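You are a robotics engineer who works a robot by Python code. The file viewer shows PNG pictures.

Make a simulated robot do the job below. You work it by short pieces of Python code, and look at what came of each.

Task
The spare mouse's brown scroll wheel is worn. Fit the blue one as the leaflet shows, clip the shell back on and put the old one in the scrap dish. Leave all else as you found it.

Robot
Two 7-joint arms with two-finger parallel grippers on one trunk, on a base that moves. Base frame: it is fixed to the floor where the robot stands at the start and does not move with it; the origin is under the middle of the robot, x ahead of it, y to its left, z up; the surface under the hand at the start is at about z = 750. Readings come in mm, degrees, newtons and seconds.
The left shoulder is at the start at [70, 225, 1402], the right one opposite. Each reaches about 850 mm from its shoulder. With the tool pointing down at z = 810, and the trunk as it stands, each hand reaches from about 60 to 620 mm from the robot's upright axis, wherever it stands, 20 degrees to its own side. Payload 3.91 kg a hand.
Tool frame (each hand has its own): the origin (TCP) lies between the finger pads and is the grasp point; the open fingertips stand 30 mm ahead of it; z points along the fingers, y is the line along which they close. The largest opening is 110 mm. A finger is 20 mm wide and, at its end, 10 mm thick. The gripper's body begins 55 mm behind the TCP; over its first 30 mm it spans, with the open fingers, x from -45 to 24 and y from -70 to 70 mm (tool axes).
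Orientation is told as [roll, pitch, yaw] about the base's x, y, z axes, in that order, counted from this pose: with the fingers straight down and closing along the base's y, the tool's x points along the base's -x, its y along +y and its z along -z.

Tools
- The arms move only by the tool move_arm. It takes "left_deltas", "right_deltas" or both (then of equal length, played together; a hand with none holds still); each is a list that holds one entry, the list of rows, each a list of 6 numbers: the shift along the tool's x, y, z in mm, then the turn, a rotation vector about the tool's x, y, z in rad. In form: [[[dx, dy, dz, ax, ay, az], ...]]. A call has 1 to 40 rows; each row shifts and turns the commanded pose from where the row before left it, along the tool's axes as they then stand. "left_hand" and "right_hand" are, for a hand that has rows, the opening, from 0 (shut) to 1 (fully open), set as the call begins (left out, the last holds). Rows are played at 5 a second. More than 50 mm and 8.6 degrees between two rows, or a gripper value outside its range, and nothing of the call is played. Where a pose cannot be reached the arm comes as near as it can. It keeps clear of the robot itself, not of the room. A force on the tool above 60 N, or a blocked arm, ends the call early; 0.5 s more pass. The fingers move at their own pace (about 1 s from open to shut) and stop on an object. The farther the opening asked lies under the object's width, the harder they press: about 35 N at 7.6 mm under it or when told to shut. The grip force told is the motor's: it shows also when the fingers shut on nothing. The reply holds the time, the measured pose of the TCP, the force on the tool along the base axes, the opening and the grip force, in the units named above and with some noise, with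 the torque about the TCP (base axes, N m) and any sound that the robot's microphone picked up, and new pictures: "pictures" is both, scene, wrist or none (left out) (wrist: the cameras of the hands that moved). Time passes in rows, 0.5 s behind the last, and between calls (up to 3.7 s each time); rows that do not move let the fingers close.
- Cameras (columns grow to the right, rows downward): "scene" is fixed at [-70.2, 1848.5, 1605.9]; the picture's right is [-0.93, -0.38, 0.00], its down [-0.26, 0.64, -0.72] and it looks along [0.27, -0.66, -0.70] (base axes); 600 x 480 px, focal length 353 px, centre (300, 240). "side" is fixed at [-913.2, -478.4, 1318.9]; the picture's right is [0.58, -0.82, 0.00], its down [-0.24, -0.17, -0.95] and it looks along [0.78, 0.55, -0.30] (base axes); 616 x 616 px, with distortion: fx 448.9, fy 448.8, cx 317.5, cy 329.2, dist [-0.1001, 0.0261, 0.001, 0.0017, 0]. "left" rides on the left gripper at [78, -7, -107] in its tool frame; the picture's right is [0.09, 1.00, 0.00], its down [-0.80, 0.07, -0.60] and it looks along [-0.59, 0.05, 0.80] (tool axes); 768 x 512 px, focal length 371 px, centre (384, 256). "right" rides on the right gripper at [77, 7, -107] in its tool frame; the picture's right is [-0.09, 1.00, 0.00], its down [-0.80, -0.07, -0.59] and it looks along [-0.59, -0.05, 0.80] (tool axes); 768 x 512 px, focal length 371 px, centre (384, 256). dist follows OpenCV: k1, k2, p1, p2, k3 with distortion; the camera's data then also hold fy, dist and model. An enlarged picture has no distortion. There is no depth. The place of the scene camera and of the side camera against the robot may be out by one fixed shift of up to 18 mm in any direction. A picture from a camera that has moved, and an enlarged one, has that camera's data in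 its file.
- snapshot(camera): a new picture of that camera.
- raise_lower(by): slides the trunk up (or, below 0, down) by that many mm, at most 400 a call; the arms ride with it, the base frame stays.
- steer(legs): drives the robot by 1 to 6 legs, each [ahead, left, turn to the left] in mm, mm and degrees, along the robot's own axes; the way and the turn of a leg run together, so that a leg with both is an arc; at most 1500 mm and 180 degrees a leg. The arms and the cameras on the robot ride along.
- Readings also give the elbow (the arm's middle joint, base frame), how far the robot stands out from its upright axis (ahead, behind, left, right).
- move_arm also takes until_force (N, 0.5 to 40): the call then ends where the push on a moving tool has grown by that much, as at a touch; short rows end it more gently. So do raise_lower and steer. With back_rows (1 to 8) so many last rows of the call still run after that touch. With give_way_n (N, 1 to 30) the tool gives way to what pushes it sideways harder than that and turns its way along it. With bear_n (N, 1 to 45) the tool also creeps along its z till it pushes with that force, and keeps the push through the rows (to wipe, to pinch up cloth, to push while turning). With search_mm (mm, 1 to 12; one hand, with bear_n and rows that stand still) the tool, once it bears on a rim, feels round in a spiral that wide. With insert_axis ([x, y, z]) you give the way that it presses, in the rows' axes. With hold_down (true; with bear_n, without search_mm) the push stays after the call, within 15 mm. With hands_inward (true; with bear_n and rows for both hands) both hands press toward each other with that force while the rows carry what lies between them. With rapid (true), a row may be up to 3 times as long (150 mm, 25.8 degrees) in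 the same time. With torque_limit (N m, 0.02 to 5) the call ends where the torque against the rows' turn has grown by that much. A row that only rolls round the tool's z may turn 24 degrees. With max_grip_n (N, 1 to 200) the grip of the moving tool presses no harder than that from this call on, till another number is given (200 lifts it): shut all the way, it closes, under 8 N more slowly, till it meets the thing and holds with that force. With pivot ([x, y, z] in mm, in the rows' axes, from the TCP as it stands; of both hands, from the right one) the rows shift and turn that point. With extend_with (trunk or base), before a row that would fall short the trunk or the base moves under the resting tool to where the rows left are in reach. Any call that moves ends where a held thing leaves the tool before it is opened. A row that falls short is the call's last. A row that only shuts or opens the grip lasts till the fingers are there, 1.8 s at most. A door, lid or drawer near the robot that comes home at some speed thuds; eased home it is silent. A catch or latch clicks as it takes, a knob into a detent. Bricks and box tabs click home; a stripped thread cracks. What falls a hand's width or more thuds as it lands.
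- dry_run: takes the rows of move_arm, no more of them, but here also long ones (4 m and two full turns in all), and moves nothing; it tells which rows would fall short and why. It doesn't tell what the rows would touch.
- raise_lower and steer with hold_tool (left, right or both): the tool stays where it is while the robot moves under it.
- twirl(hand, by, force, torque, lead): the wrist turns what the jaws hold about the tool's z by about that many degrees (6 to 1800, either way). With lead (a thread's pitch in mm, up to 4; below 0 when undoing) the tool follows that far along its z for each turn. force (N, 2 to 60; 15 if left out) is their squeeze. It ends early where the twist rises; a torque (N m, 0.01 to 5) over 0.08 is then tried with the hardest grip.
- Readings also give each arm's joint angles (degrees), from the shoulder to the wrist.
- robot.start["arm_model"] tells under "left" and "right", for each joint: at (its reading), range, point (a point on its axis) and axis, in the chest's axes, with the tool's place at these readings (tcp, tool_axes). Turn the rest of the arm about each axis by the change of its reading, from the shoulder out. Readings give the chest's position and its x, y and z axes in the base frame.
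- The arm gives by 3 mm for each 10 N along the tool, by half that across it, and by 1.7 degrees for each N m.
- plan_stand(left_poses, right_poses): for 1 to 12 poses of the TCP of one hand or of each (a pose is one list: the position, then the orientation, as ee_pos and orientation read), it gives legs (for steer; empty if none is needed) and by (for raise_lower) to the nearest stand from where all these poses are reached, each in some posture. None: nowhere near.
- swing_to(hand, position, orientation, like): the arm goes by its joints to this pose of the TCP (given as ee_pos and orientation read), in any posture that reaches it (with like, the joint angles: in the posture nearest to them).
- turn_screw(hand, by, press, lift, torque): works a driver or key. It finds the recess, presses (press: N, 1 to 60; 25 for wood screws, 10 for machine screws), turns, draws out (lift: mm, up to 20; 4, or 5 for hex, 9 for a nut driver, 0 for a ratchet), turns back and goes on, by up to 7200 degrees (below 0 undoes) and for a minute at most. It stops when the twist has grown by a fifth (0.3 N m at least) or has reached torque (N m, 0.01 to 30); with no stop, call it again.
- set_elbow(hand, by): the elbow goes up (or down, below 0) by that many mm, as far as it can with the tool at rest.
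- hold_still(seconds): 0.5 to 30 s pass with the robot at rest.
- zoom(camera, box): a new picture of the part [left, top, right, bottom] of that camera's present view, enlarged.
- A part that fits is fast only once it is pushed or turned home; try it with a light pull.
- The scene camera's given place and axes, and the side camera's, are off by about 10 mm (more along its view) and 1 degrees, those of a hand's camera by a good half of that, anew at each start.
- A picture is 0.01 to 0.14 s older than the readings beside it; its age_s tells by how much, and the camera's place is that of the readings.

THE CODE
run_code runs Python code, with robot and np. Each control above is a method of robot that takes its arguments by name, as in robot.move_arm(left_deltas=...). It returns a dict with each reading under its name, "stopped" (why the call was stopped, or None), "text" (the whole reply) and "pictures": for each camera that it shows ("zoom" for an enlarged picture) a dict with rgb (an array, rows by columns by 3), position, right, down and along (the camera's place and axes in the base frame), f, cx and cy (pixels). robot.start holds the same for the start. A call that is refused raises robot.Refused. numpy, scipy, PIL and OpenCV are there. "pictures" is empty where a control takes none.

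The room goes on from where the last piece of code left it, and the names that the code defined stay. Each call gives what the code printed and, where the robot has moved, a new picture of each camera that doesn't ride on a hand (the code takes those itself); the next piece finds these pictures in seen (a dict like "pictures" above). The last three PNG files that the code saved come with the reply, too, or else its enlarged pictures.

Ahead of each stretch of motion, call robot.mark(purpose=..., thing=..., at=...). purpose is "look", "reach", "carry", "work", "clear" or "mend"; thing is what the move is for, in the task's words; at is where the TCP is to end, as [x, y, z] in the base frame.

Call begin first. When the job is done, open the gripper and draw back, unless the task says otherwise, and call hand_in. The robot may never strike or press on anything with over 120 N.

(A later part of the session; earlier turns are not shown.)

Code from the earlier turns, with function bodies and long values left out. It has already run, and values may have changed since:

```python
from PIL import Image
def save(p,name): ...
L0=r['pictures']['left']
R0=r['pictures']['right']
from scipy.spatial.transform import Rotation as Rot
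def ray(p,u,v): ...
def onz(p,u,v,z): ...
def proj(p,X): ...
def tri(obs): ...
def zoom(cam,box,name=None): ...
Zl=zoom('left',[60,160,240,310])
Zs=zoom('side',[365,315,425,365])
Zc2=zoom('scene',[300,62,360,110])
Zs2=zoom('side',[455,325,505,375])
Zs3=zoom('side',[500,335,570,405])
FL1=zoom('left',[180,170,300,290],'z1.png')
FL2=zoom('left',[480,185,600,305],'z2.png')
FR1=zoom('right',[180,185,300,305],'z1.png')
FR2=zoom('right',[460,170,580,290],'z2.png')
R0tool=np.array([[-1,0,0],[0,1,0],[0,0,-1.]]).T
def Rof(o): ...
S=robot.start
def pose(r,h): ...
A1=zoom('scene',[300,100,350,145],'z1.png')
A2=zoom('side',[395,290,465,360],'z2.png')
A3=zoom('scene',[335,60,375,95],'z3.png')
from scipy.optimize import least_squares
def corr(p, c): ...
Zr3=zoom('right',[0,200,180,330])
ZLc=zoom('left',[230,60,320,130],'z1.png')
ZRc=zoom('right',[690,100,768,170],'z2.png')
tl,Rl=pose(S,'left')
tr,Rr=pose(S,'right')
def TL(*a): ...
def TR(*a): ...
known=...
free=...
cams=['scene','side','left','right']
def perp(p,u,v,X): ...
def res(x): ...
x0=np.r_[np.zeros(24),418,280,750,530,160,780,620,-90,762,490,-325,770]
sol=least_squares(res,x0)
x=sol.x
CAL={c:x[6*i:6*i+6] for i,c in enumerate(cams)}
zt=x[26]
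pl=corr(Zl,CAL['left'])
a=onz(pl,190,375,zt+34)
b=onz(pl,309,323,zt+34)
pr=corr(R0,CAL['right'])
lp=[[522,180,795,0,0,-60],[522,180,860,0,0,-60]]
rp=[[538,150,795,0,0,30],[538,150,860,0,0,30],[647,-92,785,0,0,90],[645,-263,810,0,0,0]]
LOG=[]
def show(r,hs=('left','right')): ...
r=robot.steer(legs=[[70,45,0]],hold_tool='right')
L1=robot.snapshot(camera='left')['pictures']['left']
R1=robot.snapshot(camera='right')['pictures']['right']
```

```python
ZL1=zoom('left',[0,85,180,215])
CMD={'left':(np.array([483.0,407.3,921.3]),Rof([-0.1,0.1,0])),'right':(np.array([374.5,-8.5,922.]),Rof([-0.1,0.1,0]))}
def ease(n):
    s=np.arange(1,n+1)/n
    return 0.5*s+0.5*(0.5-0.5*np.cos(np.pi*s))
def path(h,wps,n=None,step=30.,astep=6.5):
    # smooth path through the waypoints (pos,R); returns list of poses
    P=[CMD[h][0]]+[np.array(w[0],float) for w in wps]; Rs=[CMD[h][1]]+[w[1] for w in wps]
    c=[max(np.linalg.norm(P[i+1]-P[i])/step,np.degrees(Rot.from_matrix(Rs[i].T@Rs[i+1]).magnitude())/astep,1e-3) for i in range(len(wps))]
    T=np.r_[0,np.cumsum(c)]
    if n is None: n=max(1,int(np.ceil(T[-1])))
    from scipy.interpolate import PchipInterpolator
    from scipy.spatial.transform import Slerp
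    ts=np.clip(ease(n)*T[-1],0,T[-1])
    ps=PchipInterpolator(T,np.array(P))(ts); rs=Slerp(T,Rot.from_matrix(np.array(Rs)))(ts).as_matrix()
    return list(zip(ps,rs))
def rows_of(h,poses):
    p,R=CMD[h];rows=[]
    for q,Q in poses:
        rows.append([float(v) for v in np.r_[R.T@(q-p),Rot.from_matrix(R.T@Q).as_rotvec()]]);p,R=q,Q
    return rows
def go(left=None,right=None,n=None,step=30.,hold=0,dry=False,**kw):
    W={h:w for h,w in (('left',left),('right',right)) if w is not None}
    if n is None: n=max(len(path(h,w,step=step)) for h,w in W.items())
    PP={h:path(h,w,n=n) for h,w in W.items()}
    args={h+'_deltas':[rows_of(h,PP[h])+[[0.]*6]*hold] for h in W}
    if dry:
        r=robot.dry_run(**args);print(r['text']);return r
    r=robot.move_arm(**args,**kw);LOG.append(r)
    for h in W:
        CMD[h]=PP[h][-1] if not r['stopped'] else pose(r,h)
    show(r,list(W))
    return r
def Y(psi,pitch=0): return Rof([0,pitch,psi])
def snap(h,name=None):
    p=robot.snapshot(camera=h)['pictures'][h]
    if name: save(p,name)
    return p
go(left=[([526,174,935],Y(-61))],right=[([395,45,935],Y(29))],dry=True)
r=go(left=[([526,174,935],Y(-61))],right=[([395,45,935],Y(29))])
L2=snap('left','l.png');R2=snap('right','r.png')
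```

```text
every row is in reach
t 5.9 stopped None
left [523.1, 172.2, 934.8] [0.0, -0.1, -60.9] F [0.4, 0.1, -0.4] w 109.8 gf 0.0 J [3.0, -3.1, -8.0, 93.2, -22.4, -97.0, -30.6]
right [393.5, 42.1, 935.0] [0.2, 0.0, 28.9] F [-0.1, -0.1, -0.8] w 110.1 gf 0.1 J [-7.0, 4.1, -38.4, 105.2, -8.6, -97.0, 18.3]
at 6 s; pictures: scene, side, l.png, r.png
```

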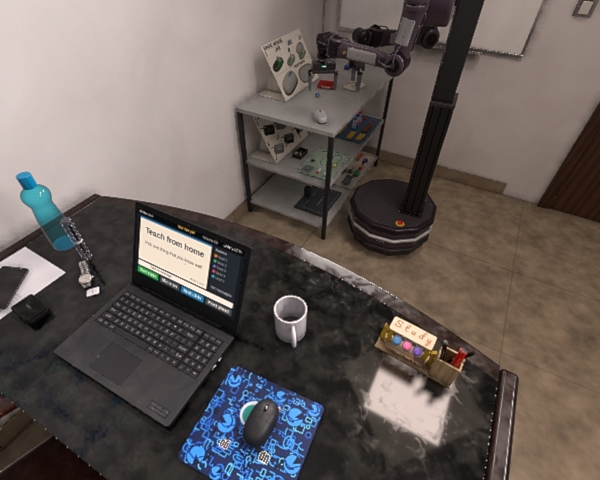

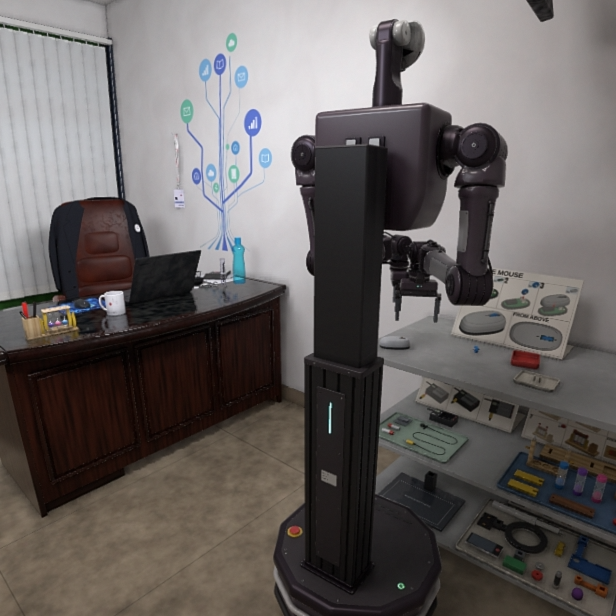

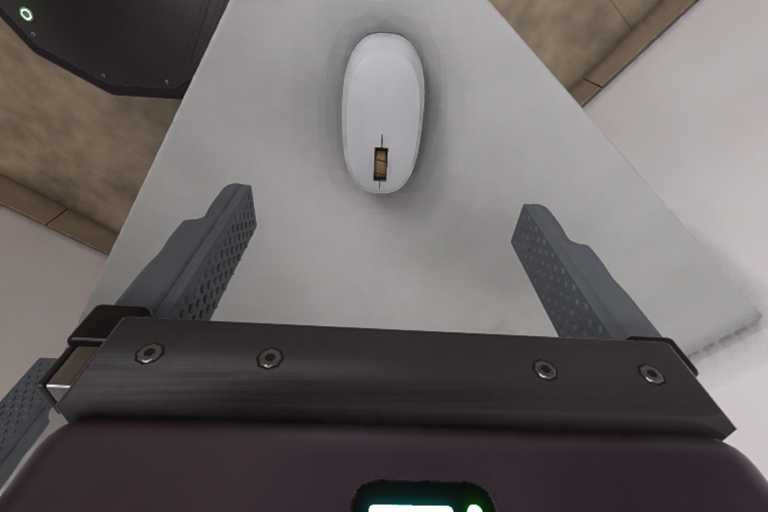

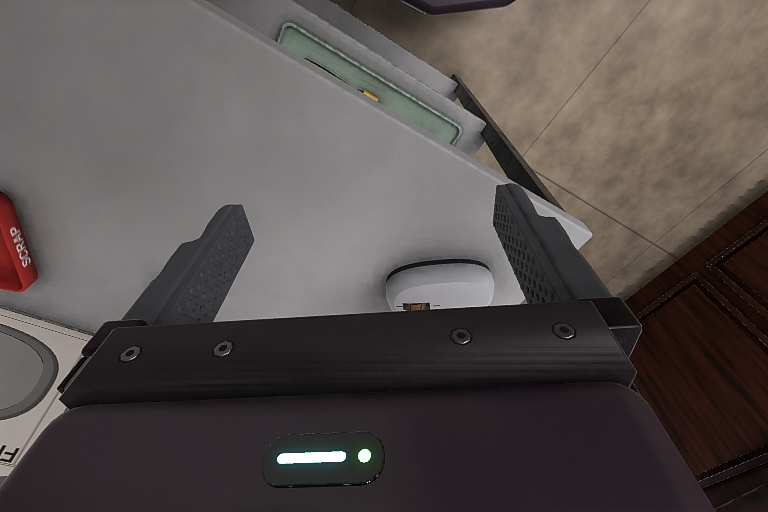

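```python
print(r['text'])
ZL2=zoom('left',[250,22,520,202],'z1.png')
ZR2=zoom('right',[376,232,504,318],'z2.png')
ZL2b=zoom('left',[318,120,446,205],'z3.png')
ZR2c=zoom('right',[530,190,658,275])
for h,p in (('left',L2),('right',R2)):
    t,R=pose(r,h)
    print(h,R.T@(p['position']-t),R.T@p['right'],R.T@p['down'],R.T@p['along'])
```

```text
time: 5.9
left_ee_pos: [523.1, 172.2, 934.8]
left_orientation: [0.0, -0.1, -60.9]
left_wrist_force: [0.4, 0.1, -0.4]
left_wrist_torque: [-0.01, 0.0, -0.02]
left_grip_width: 109.8
left_finger_force: 0.0
left_joint angles: [3.0, -3.1, -8.0, 93.2, -22.4, -97.0, -30.6]
left_elbow: [174.8, 252.5, 1105.0]
right_ee_pos: [393.5, 42.1, 935.0]
right_orientation: [0.2, 0.0, 28.9]
right_wrist_force: [-0.1, -0.1, -0.8]
right_wrist_torque: [-0.01, -0.03, 0.01]
right_grip_width: 110.1
right_finger_force: 0.1
right_joint angles: [-7.0, 4.1, -38.4, 105.2, -8.6, -97.0, 18.3]
right_elbow: [117.5, -188.2, 1099.8]
left joints allow a turn about the tool's z of: [110.0, -10.0]
right joints allow a turn about the tool's z of: [210.0, 0.0]
trunk travel left (down, up): [-896.0, 44.0]
robot x, y, heading: [68.8, 44.4, 0.0]
stands out: [522.0, 265.0, 283.0, 303.0]
chest position: [71.4, 44.1, 1401.1]
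chest axes: [[1.0, 0.0, -0.0025], [0.0, 1.0, -0.0003], [0.0025, 0.0003, 1.0]]
left [  77.58724065   -6.49455905 -108.23558006] [8.87651473e-02 9.96104867e-01 9.45077110e-04] [-0.7999709   0.07193179 -0.5956047 ] [-0.59332969  0.05214336  0.80323678]
right [  76.8224358     8.74368693 -107.27013236] [-8.91768652e-02  9.96049428e-01  5.76864862e-04] [-0.80109415 -0.07132107 -0.59425258] [-0.59178808 -0.05352471  0.80431806]
at 6 s; pictures: z1.png, z2.png, z3.png
```

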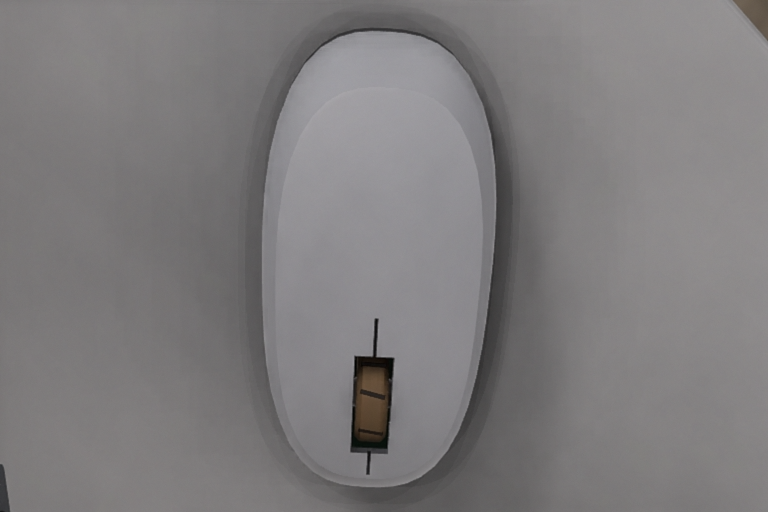

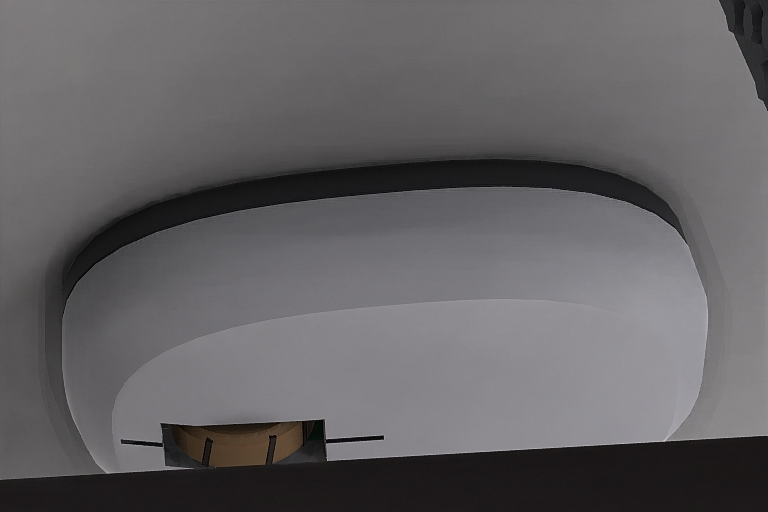

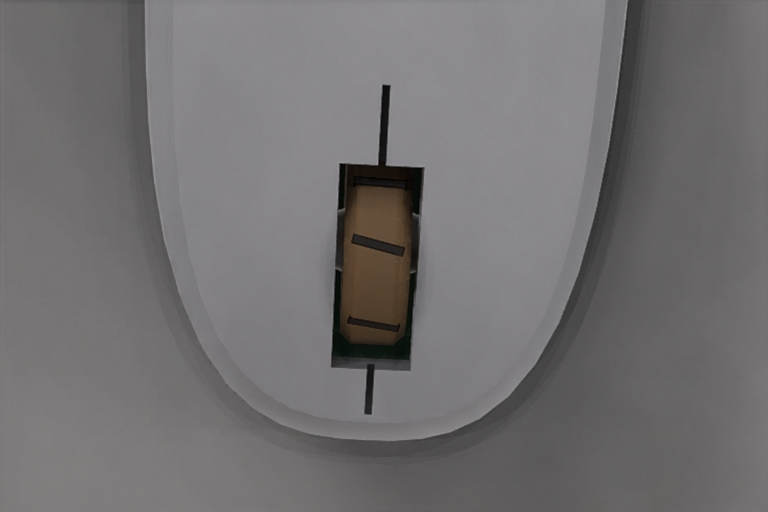

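```python
def crop(p,box,k,name):
    im=Image.fromarray(p['rgb']).crop(box); im=im.resize((im.width*k,im.height*k),Image.BICUBIC); im.save(name)
print({k:v for k,v in ZL1.items() if k!='rgb'})
save(ZL1,'z1.png'); crop(Zl,(170,300,330,400),5,'z2.png'); save(ZR2c,'z3.png')
```

```text
{'position': array([ 405.1,  400.5, 1029. ]), 'right': array([-8.830e-02,  9.961e-01, -7.000e-04]), 'down': array([0.8023, 0.0715, 0.5926]), 'along': array([ 0.5904,  0.0518, -0.8055]), 'f': 1462.0, 'cx': 1512.4, 'cy': 673.5, 'age_s': 0.039}
at 6 s; pictures: z1.png, z2.png, z3.png
```

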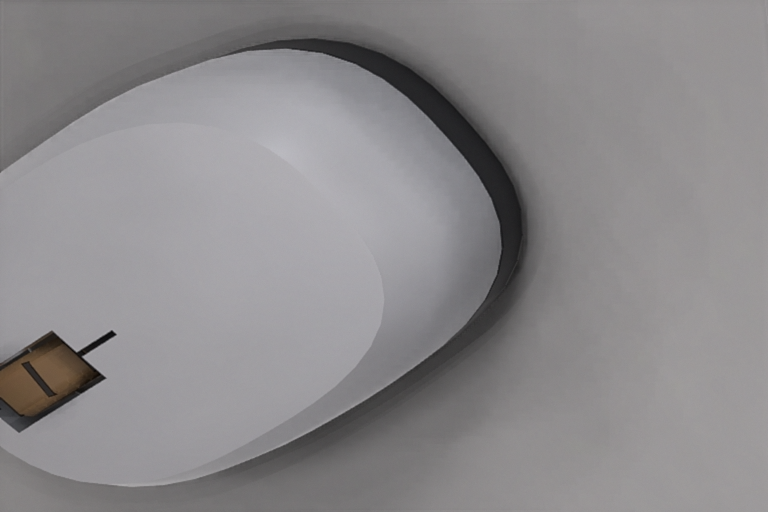

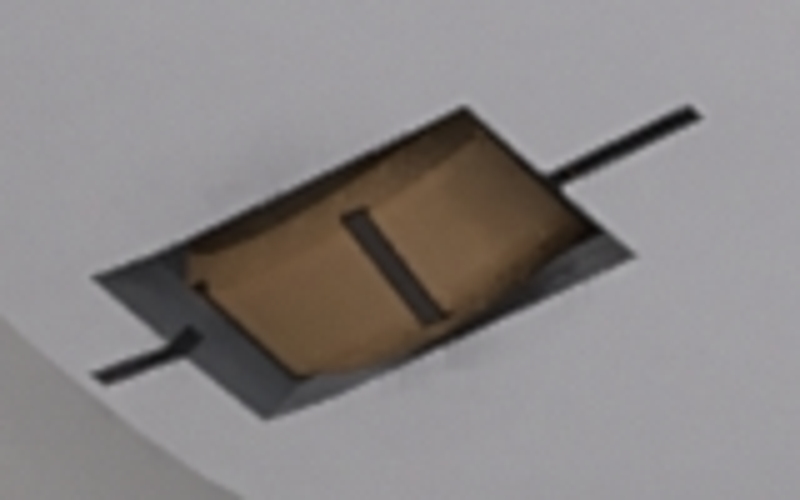

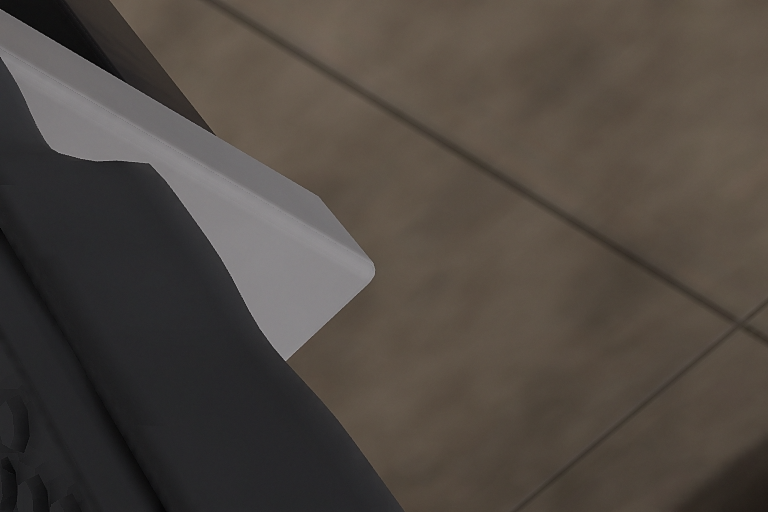

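```python
r=robot.raise_lower(by=-100);LOG.append(r);print(r['text'])
L3=snap('left','l.png');R3=snap('right','r.png')
for h,p in (('left',L3),('right',R3)):
    t,R=pose(r,h)
    print(h,R.T@(p['position']-t),R.T@p['right'],R.T@p['down'],R.T@p['along'])
```

```text
time: 7.7
left_ee_pos: [524.0, 173.0, 835.4]
left_orientation: [0.0, -0.1, -60.9]
left_wrist_force: [-0.2, 0.4, -0.7]
left_wrist_torque: [-0.01, -0.01, 0.0]
left_grip_width: 109.8
left_finger_force: 0.0
left_joint angles: [3.1, -3.2, -7.8, 93.1, -22.9, -96.9, -30.2]
left_elbow: [173.9, 248.6, 1004.4]
right_ee_pos: [392.7, 43.2, 836.6]
right_orientation: [0.2, 0.0, 28.9]
right_wrist_force: [0.5, 0.7, 0.8]
right_wrist_torque: [0.0, -0.04, -0.03]
right_grip_width: 110.1
right_finger_force: 0.1
right_joint angles: [-7.0, 4.1, -38.5, 105.2, -8.8, -97.1, 18.5]
right_elbow: [118.2, -190.4, 1002.5]
trunk travel left (down, up): [-796.0, 144.0]
robot x, y, heading: [68.8, 44.4, 0.0]
stands out: [522.0, 265.0, 283.0, 303.0]
chest position: [71.7, 44.0, 1301.4]
chest axes: [[1.0, 0.0, -0.0024], [0.0, 1.0, -0.0002], [0.0024, 0.0002, 1.0]]
left [  76.30991901   -7.89422607 -106.13334752] [ 0.08723669  0.99617165 -0.00105226] [-0.80071587  0.06957097 -0.59500339] [-0.59263969  0.05275582  0.80373558]
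right [  77.33304825    7.19796839 -107.27552796] [-9.08675779e-02  9.95802853e-01  1.76001711e-04] [-0.80106959 -0.07302123 -0.59415851] [-0.59163398 -0.05401112  0.80441637]
at 8 s; pictures: scene, side, l.png, r.png
```

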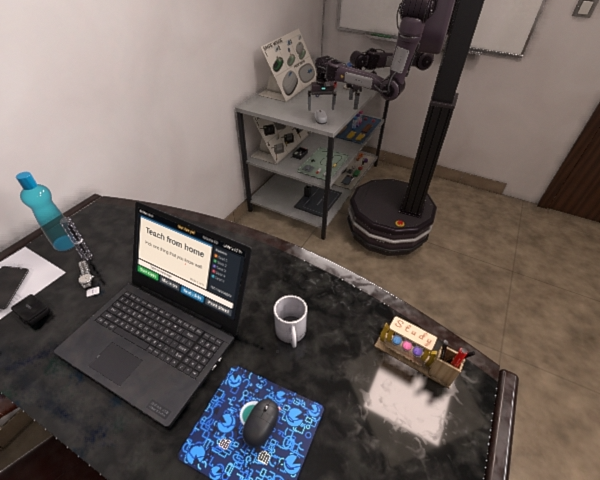

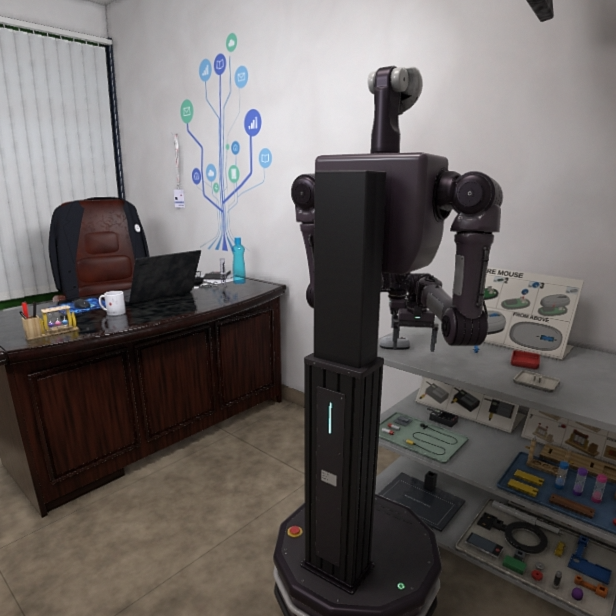

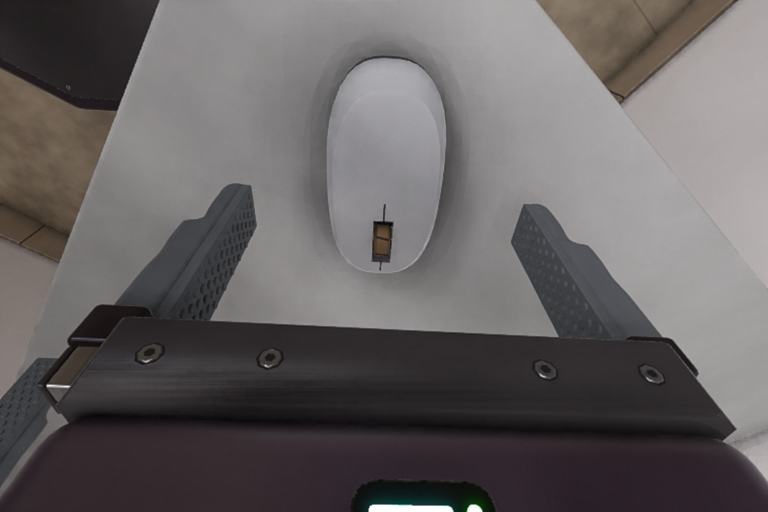

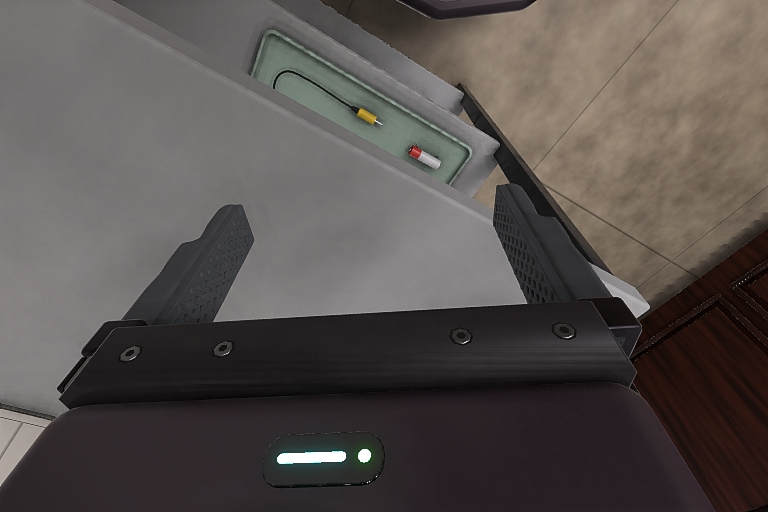

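```python
ZL3=zoom('left',[214,50,559,280],'z1.png')
ZL3b=zoom('left',[320,195,448,280],'z2.png')
ZS3=zoom('side',[368,320,420,362],'z3.png')
ZC3=zoom('scene',[300,90,345,130])
```

```text
at 8 s; pictures: z1.png, z2.png, z3.png
```

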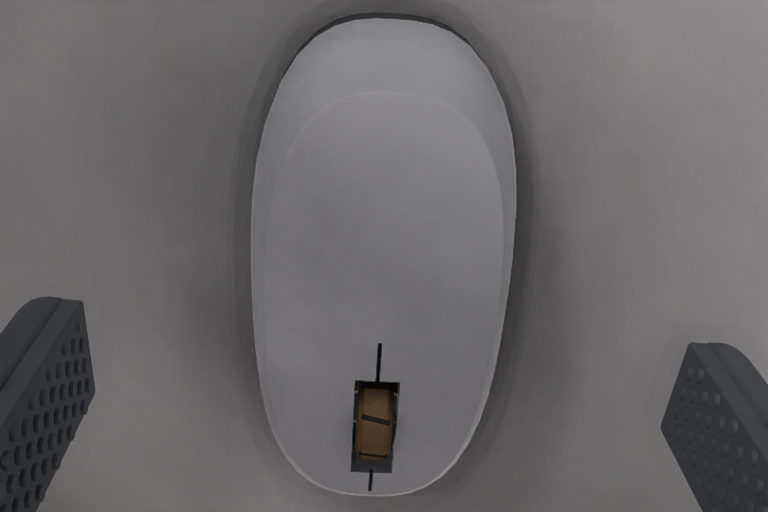

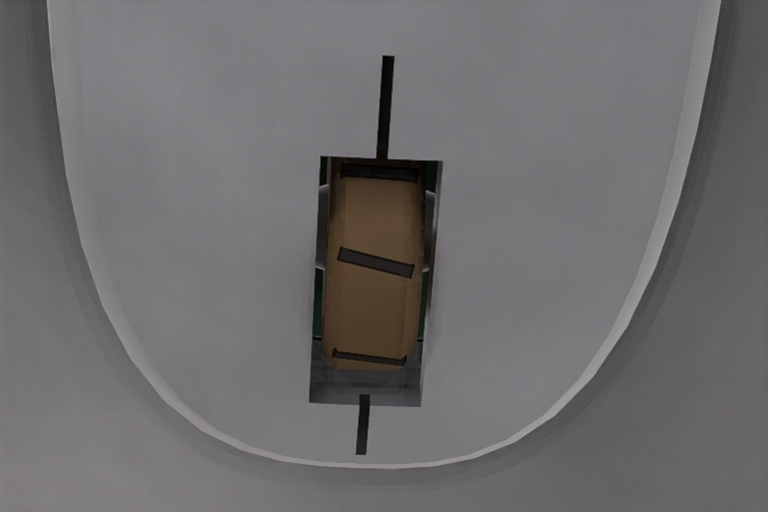

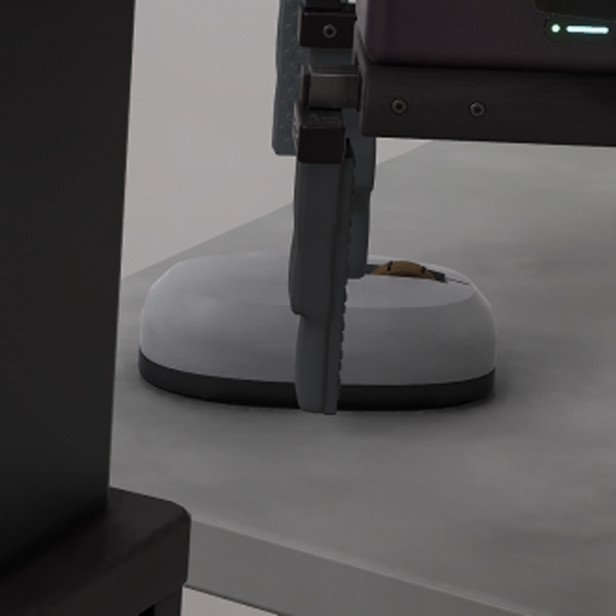

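```python
OBS={}  # name -> list of (cam,pic,u,v,sigma_mm)
def add(name,cam,p,u,v,s=0.2): OBS.setdefault(name,[]).append((cam,p,u,v,s))
for k,ob in free.items():
    if k!='brown':
        for c,p,u,v in ob: add(k,c,p,u,v,1.2)
add('corner','right',ZR2c,376,270,1.2)
for n_,l in {'lr':[(Zl,309.4,322.6),(ZL1,114,333),(ZL2b,386.5,85),(ZL3b,388.5,56)],'lf':[(Zl,189.4,376),(ZL2b,368,414),(ZL3b,361,454)],
 'rr':[(Zl,263.2,320.8),(ZL1,51.5,331),(ZL2b,340,163),(ZL3b,320.5,155.5)],'rl':[(Zl,297.4,351.2),(ZL1,106,378),(ZL2b,425,167),(ZL3b,443.5,161)],
 'fr':[(Zl,188,355.2),(ZL2b,331,367),(ZL3b,309,403)],'fl':[(Zl,223,384.2),(ZL1,19,432),(ZL2b,411,371),(ZL3b,420.5,406.5)]}.items():
    for p,u,v in l: add(n_,'left',p,u,v)
for n_,uv in {'lr':(383.5,437.5),'lf':(121,441.5),'rr':(325,419),'rl':(326.5,461),'fr':(161,423),'fl':(165,466)}.items(): add(n_,'right',ZR2,*uv)
add('lr','side',Zs,316,283,.6);add('lf','side',Zs,438,298,.6);add('lr','scene',A1,257,135,.8)
TOOLOBS=[('left',FL1,431,63,(9.5,-55,30)),('left',FL1,456,241,(-9.5,-55,30)),('left',FL2,316,80,(9.5,55,30)),('left',FL2,259,244,(-9.5,55,30)),
('right',FR1,393,82,(9.5,-55,30)),('right',FR1,446,238,(-9.5,-55,30)),('right',FR2,286,63,(9.5,55,30)),('right',FR2,267,236,(-9.5,55,30))]
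# nominal mounts: mean of what the readings gave
MNT={'left':np.array([77.4,-7.1,-107.0]),'right':np.array([77.4,7.2,-107.1])}
def Bof(p):
    B=np.array([p['right'],p['down'],p['along']],float).T;U,_,Vt=np.linalg.svd(B);return U@Vt
MB={'left':Bof(dict(right=[0.088,0.9961,-0.001],down=[-0.8002,0.0701,-0.5956],along=[-0.5933,0.0532,0.8032])),
    'right':Bof(dict(right=[-0.088,0.9961,0.0],down=[-0.8007,-0.0712,-0.5948],along=[-0.5925,-0.0525,0.8038]))}
def toolcam(h,p,c=None):
    q=dict(p);q['position']=MNT[h];q['right'],q['down'],q['along']=MB[h].T
    return corr(q,CAL[h] if c is None else c)
def key(p): return tuple(np.round(p['position'],1))
def bundle(verbose=True):
    global CAL,PT,VW
    names=list(OBS); views=sorted({key(o[1]) for ob in OBS.values() for o in ob if o[0] in('left','right')})
    def unpack(x):
        C={c:x[6*i:6*i+6] for i,c in enumerate(cams)}
        V={v:x[24+6*i:30+6*i] for i,v in enumerate(views)};k=24+6*len(views)
        return C,V,{n:x[k+3*i:k+3*i+3] for i,n in enumerate(names)}
    def f(x):
        C,V,P=unpack(x);out=[]
        for c in cams:
            s=(8,.7) if c in('scene','side') else (4,.4)
            out+=list(C[c][:3]/s[0])+list(C[c][3:]/s[1])
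        for v in views: out+=list(V[v][:3]/0.6)+list(V[v][3:]/0.08)
        for c,p,u,v,X,s in known[:6]: out+=list(perp(corr(p,C[c]),u,v,X)/1.5)
        for c,p,u,v,X in TOOLOBS: out+=list(perp(toolcam(c,p,C[c]),u,v,np.array(X,float))/0.4)
        cache={}
        for n in names:
            for c,p,u,v,s in OBS[n]:
                if id(p) not in cache: cache[id(p)]=corr(p,C[c]+V.get(key(p),0))
                out+=list(perp(cache[id(p)],u,v,P[n])/s)
        return np.array(out)
    x0=np.r_[np.concatenate([CAL[c] for c in cams]),np.zeros(6*len(views)),np.concatenate([tri([(corr(p,CAL[c]),u,v) for c,p,u,v,s in OBS[n]])[0] for n in names])]
    s=least_squares(f,x0);CAL,VW,PT=unpack(s.x)
    if verbose:
        print('cost',s.cost)
        for c in cams: print(c,CAL[c].round(2))
        for v in views: print(v,VW[v].round(2))
        for n in names: print(n,PT[n].round(1))
bundle()
```

```text
cost 16.67767515832073
scene [-5.41  0.06  6.44 -0.33 -0.15 -1.07]
side [-1.24 -0.28  2.47 -0.55  0.46 -0.05]
left [-2.13 -1.49  1.52  0.27  0.15  0.62]
right [ 6.55 -1.17 -8.15 -0.16 -0.14 -0.21]
(np.float64(296.4), np.float64(-1.2), np.float64(1028.4)) [ 0.08  0.22  0.01 -0.02  0.01  0.01]
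(np.float64(322.2), np.float64(12.3), np.float64(1042.3)) [-0.38  0.07  0.06 -0.01 -0.04  0.01]
(np.float64(338.1), np.float64(356.2), np.float64(1027.9)) [-0.06 -0.31  0.    0.03  0.    0.02]
(np.float64(405.1), np.float64(400.5), np.float64(1029.0)) [-0.04  0.09 -0.06 -0.01 -0.01 -0.01]
(np.float64(479.6), np.float64(237.0), np.float64(1042.9)) [ 0.49 -0.27  0.14  0.03  0.04  0.02]
(np.float64(479.9), np.float64(236.0), np.float64(941.4)) [ 0.13 -0.08 -0.4  -0.01  0.01  0.  ]
corner [414.2 279.7 746.8]
blue [645.6 -93.9 760.8]
posts [ 493.2 -327.4  768.6]
lr [525.2 167.8 786.7]
lf [547.  130.7 782.6]
rr [525.7 157.1 786.5]
rl [534.3 162.  786.3]
fr [539.2 134.2 784.2]
fl [547.8 139.1 784.1]
at 8 s; pictures: none, as the robot has not moved
```

```python
def cp(c,p): return corr(p,CAL[c]+VW.get(key(p),0))
SC=(PT['rr']+PT['rl']+PT['fr']+PT['fl'])/4
d=PT['lf']-PT['lr']; HD=np.degrees(np.arctan2(d[1],d[0]));print(SC,HD)
ex=np.array([np.cos(np.radians(HD)),np.sin(np.radians(HD)),0]);ey=np.array([-ex[1],ex[0],0])
def M(X): return np.array([(X-SC)@ex,(X-SC)@ey,X[2]])
def Wd(a,b,z): return np.r_[(SC+a*ex+b*ey)[:2],z]
def onplane(p,u,v,P0,n):
    o,d=ray(p,u,v); return o+d*((P0-o)@n)/(d@n)
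p=cp('left',ZL3)
for uv in [(251,250),(253,190),(256,340),(516,180),(514,250),(502,340),(378,18),(378,14),(378,495)]:
    print(uv,[M(onz(p,*uv,z)).round(1) for z in (756,765)])
p=cp('side',ZS3)
for uv in [(139,352),(139,372),(495,368),(495,390),(141,320),(175,265),(240,252),(470,283),(405,261)]: print('side',uv,M(onplane(p,*uv,SC,ey)).round(1))
for uv in [(285,381),(285,405)]: print('side',uv,M(onplane(p,*uv,SC-30*ey,ey)).round(1))
p=cp('right',ZR2)
for uv in [(400,191),(400,163),(480,187),(480,160),(300,201),(300,172)]: print('right',uv,M(onplane(p,*uv,SC-30*ey,ey)).round(1))
```

```text
[536.73600401 148.1114885  785.25885819] -59.55092242292602
(251, 250) [array([-28.9, -30.1, 756. ]), array([-32.6, -28.9, 765. ])]
(253, 190) [array([-42.9, -29.2, 756. ]), array([-45.9, -28. , 765. ])]
(256, 340) [array([ -5.4, -29.6, 756. ]), array([-10.3, -28.5, 765. ])]
(516, 180) [array([-48.2,  29. , 756. ]), array([-51. ,  27.2, 765. ])]
(514, 250) [array([-32.1,  31. , 756. ]), array([-35.7,  29.2, 765. ])]
(502, 340) [array([ -8.5,  31.7, 756. ]), array([-13.3,  29.8, 765. ])]
(378, 18) [array([-78.5,  -3.3, 756. ]), array([-79.8,  -3.5, 765. ])]
(378, 14) [array([-79.2,  -3.4, 756. ]), array([-80.4,  -3.5, 765. ])]
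(378, 495) [array([ 42.6,   3.5, 756. ]), array([ 35.4,   3. , 765. ])]
side (139, 352) [-80.4  -0.  757.3]
side (139, 372) [-80.1   0.  750.7]
side (495, 368) [ 29.8  -0.  755.3]
side (495, 390) [ 30.3  -0.  748.1]
side (141, 320) [-80.3  -0.  768. ]
side (175, 265) [-70.6  -0.  786.4]
side (240, 252) [-50.8  -0.  791.2]
side (470, 283) [ 20.3  -0.  783.1]
side (405, 261) [ -0.   -0.  789.7]
side (285, 381) [-37.8 -30.  760. ]
side (285, 405) [-37.4 -30.  752.1]
right (400, 191) [-29.4 -30.  760.4]
right (400, 163) [-30.3 -30.  752.9]
right (480, 187) [-42.3 -30.  761.2]
right (480, 160) [-43.4 -30.  754. ]
right (300, 201) [-12.9 -30.  760.7]
right (300, 172) [-13.6 -30.  752.9]
at 8 s; pictures: none, as the robot has not moved
```

```python
def campose(h,p):
    R=Bof(p)@MB[h].T; return np.array(p['position'])-R@MNT[h],R
def yaw(R): return Rot.from_matrix(R@R0tool.T).as_euler('xyz',degrees=True).round(2)
for h,ps in (('left',(L2,L3)),('right',(R2,R3))):
    for p in ps: t,R=campose(h,p);print(h,t.round(1),yaw(R))
CMD['left']=(np.array([523.7,172.3,835.2]),Rof([0,-0.1,-60.9]))
CMD['right']=(np.array([393.1,42.9,836.0]),Rof([0.15,0,28.9]))
G=Wd(-25,0.3,792);print(G)
robot.mark(purpose='reach',thing='spare mouse shell',at=G.tolist())
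r=go(left=[(G,Y(HD))],n=5,left_hand=0.70)
L4=snap('left','l.png');t,R=campose('left',L4);print(t.round(1),yaw(R))
ZS4=zoom('side',[368,320,420,362],'z3.png')
```

```text
left [523.4 172.6 936. ] [ -0.11  -0.11 -60.85]
left [523.7 171.7 834.5] [-0.000e+00 -5.000e-02 -6.094e+01]
right [393.2  43.6 935.1] [ 0.16  0.05 28.85]
right [392.8  43.  836.7] [ 0.19  0.05 28.75]
[524.32531854 169.81551776 792.        ]
t 9.2 stopped None
left [524.2, 170.7, 790.4] [-0.2, -0.1, -59.9] F [0.3, -0.8, 0.7] w 77.1 gf 0.0 J [4.2, -0.7, -10.4, 85.5, -21.4, -89.7, -28.1]
[526.6 169.1 791.6] [-2.8e-01  4.0e-02 -6.0e+01]
at 9 s; pictures: scene, side, l.png, z3.png
```

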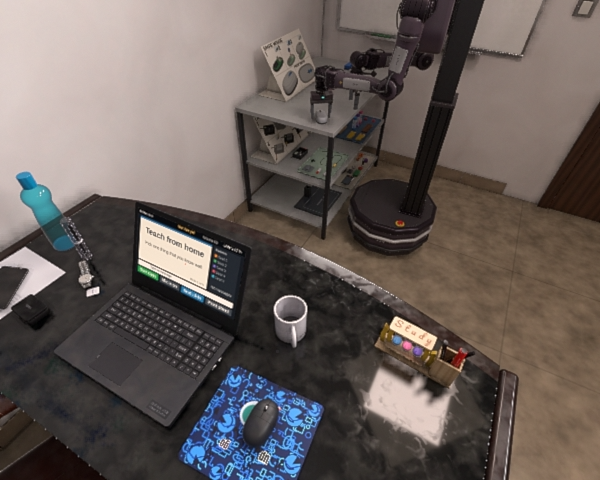

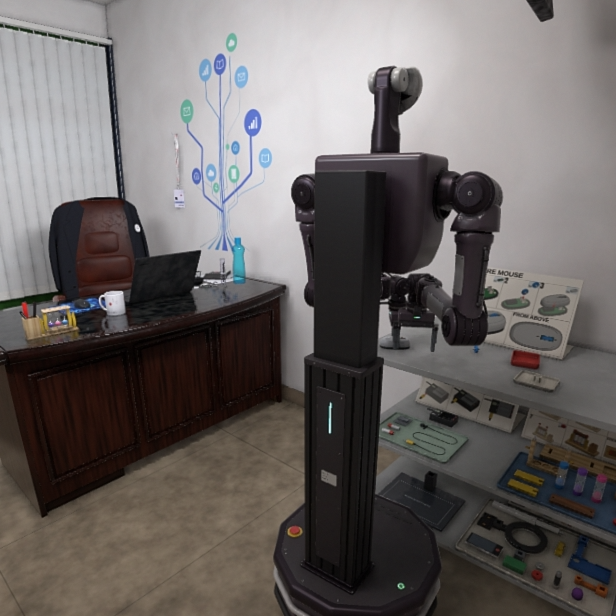

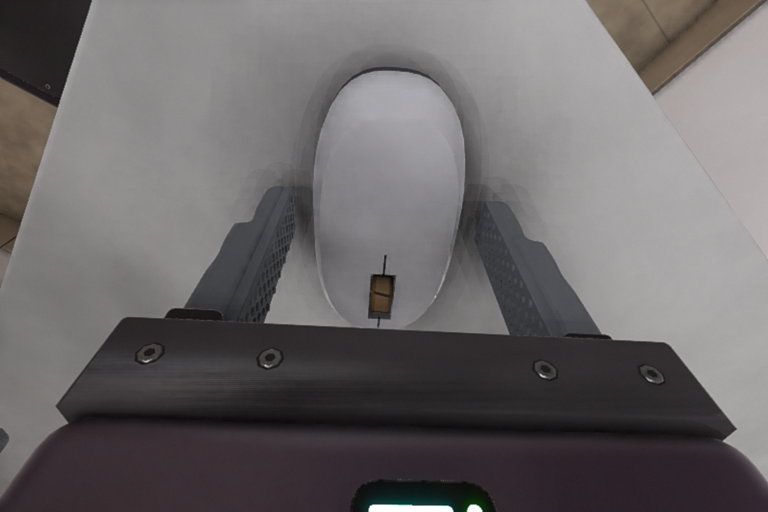

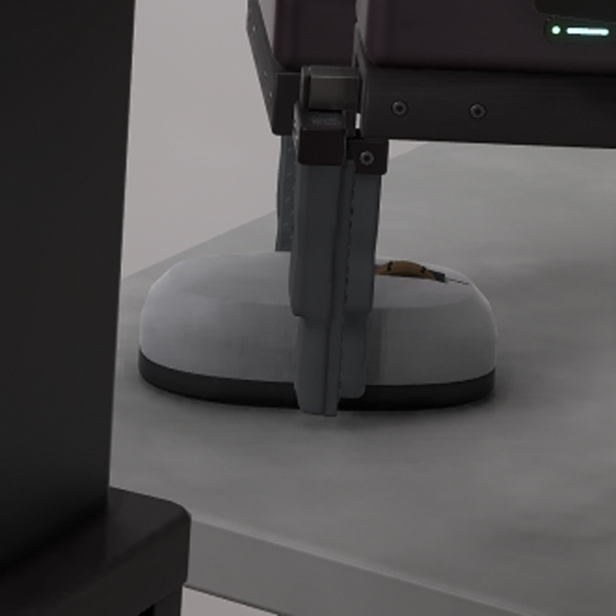

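```python
r=go(left=[(G+np.array([0,0,1.0]),Y(HD))],n=1,hold=5,left_hand=0.0,max_grip_n=18)
print(r['text'])
L5=snap('left','l.png');t,R=campose('left',L5);print(t.round(1),yaw(R))
ZL5=zoom('left',[320,245,448,330],'z2.png')
ZS5=zoom('side',[368,320,420,362],'z3.png')
```

```text
t 11.5 stopped None
left [525.8, 169.8, 792.4] [0.0, -0.1, -59.4] F [0.6, 1.1, 2.8] w 57.2 gf 15.1 J [4.1, -0.7, -10.7, 85.8, -21.2, -89.8, -27.7]
time: 11.5
left_ee_pos: [525.8, 169.8, 792.4]
left_orientation: [0.0, -0.1, -59.4]
left_wrist_force: [0.6, 1.1, 2.8]
left_mean force: [0.15, 0.56, 1.93]
left_wrist_torque: [0.05, -0.03, -0.02]
left_grip_width: 57.2
left_finger_force: 15.1
left_joint angles: [4.1, -0.7, -10.7, 85.8, -21.2, -89.8, -27.7]
left_elbow: [179.8, 261.3, 1002.9]
right_ee_pos: [392.9, 43.2, 836.1]
right_orientation: [0.2, 0.0, 28.9]
right_wrist_force: [-0.4, 0.3, 0.2]
right_mean force: [-0.18, 0.2, -0.08]
right_wrist_torque: [-0.02, 0.01, 0.0]
right_grip_width: 110.1
right_finger_force: 0.1
right_joint angles: [-7.0, 4.1, -38.4, 105.1, -8.8, -97.0, 18.5]
right_elbow: [118.2, -190.4, 1002.5]
left joints allow a turn about the tool's z of: [230.0, -190.0]
trunk travel left (down, up): [-796.0, 144.0]
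robot x, y, heading: [68.8, 44.4, 0.0]
stands out: [517.0, 265.0, 281.0, 303.0]
chest position: [71.7, 44.1, 1301.4]
chest axes: [[1.0, 0.0, -0.0024], [0.0, 1.0, -0.0003], [0.0024, 0.0003, 1.0]]
[525.7 170.  792.8] [ -0.11   0.1  -59.57]
at 12 s; pictures: scene, side, l.png, z2.png, z3.png
```

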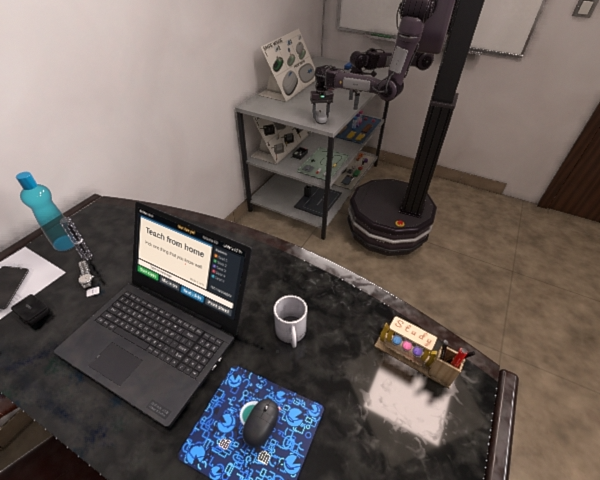

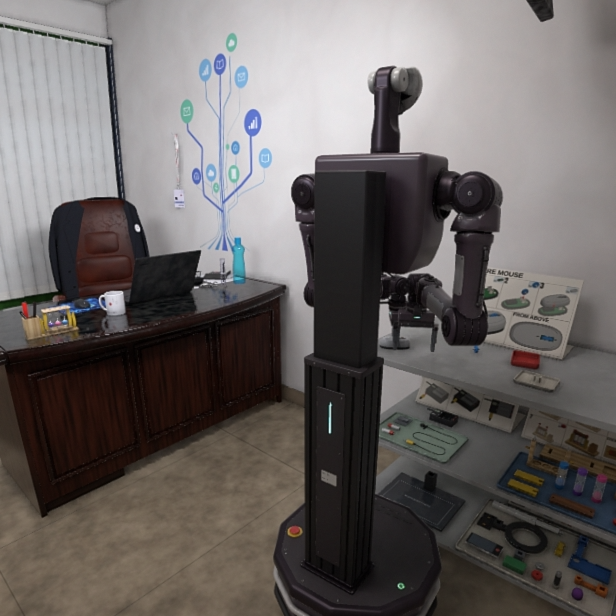

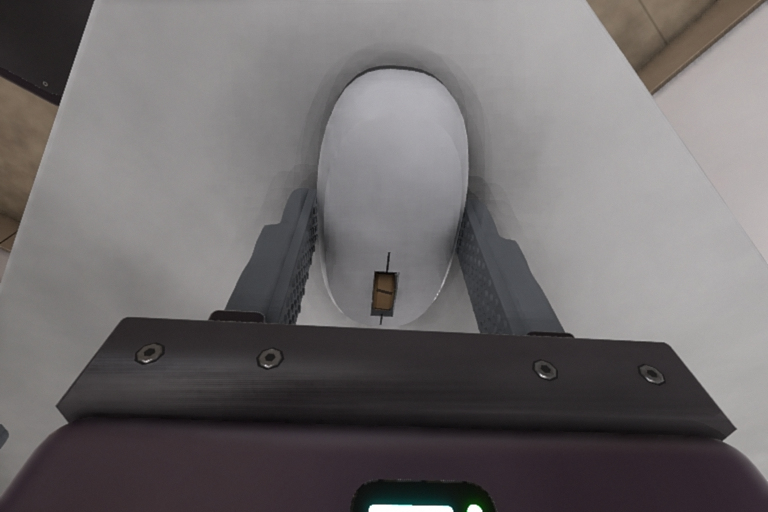

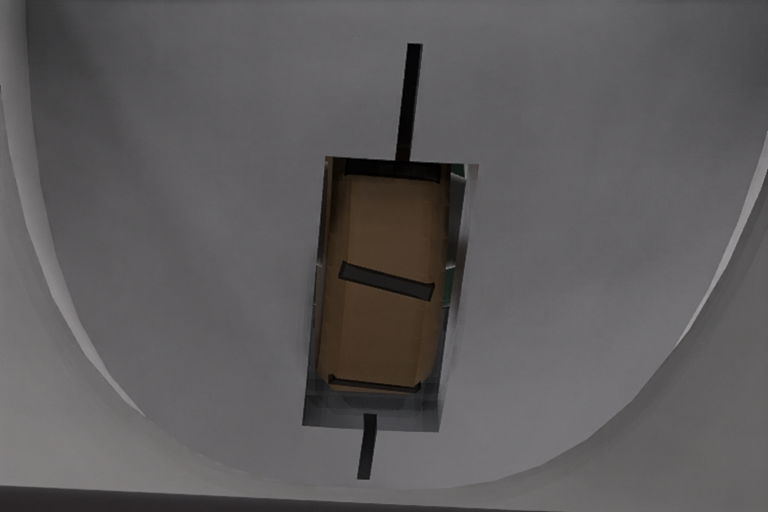

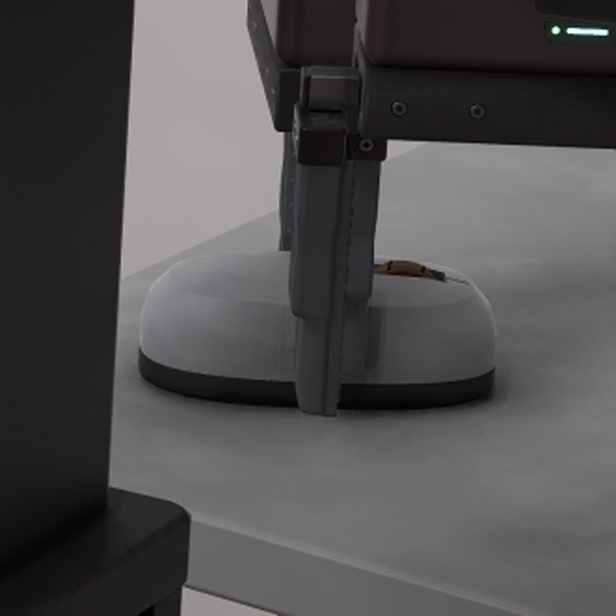

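```python
G1=CMD['left'][0].copy()
robot.mark(purpose='work',thing='spare mouse shell',at=(G1+[0,0,50]).tolist())
r=go(left=[(G1+np.array([0,0,6.]),Y(HD))],n=4,hold=2)
print(r['text'])
L6=snap('left','l.png');t,R=campose('left',L6);print(t.round(1),yaw(R))
ZL6=zoom('left',[320,245,448,330],'z2.png')
ZS6=zoom('side',[368,320,420,362],'z3.png')
```

```text
t 12.9 stopped None
left [523.9, 171.1, 798.7] [-0.1, 0.1, -59.6] F [-0.3, 0.7, -0.7] w 57.2 gf 15.4 J [3.6, -1.0, -10.3, 87.2, -21.4, -91.0, -27.9]
time: 12.9
left_ee_pos: [523.9, 171.1, 798.7]
left_orientation: [-0.1, 0.1, -59.6]
left_wrist_force: [-0.3, 0.7, -0.7]
left_mean force: [-0.16, -0.21, -0.86]
left_wrist_torque: [0.0, 0.02, 0.0]
left_grip_width: 57.2
left_finger_force: 15.4
left_joint angles: [3.6, -1.0, -10.3, 87.2, -21.4, -91.0, -27.9]
left_elbow: [175.0, 260.7, 1005.3]
right_ee_pos: [393.0, 43.1, 836.1]
right_orientation: [0.2, 0.0, 28.9]
right_wrist_force: [0.1, 0.3, 1.1]
right_mean force: [-0.13, 0.35, -0.04]
right_wrist_torque: [0.04, 0.01, -0.02]
right_grip_width: 110.1
right_finger_force: 0.0
right_joint angles: [-7.0, 4.1, -38.5, 105.2, -8.8, -97.0, 18.5]
right_elbow: [118.2, -190.4, 1002.5]
left joints allow a turn about the tool's z of: [200.0, -210.0]
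trunk travel left (down, up): [-796.0, 144.0]
robot x, y, heading: [68.8, 44.4, 0.0]
stands out: [516.0, 265.0, 281.0, 303.0]
chest position: [72.1, 44.1, 1301.3]
chest axes: [[1.0, 0.0001, -0.0027], [-0.0001, 1.0, -0.0003], [0.0027, 0.0003, 1.0]]
[524.  169.5 799.5] [ -0.13   0.19 -59.53]
at 13 s; pictures: scene, side, l.png, z2.png, z3.png
```

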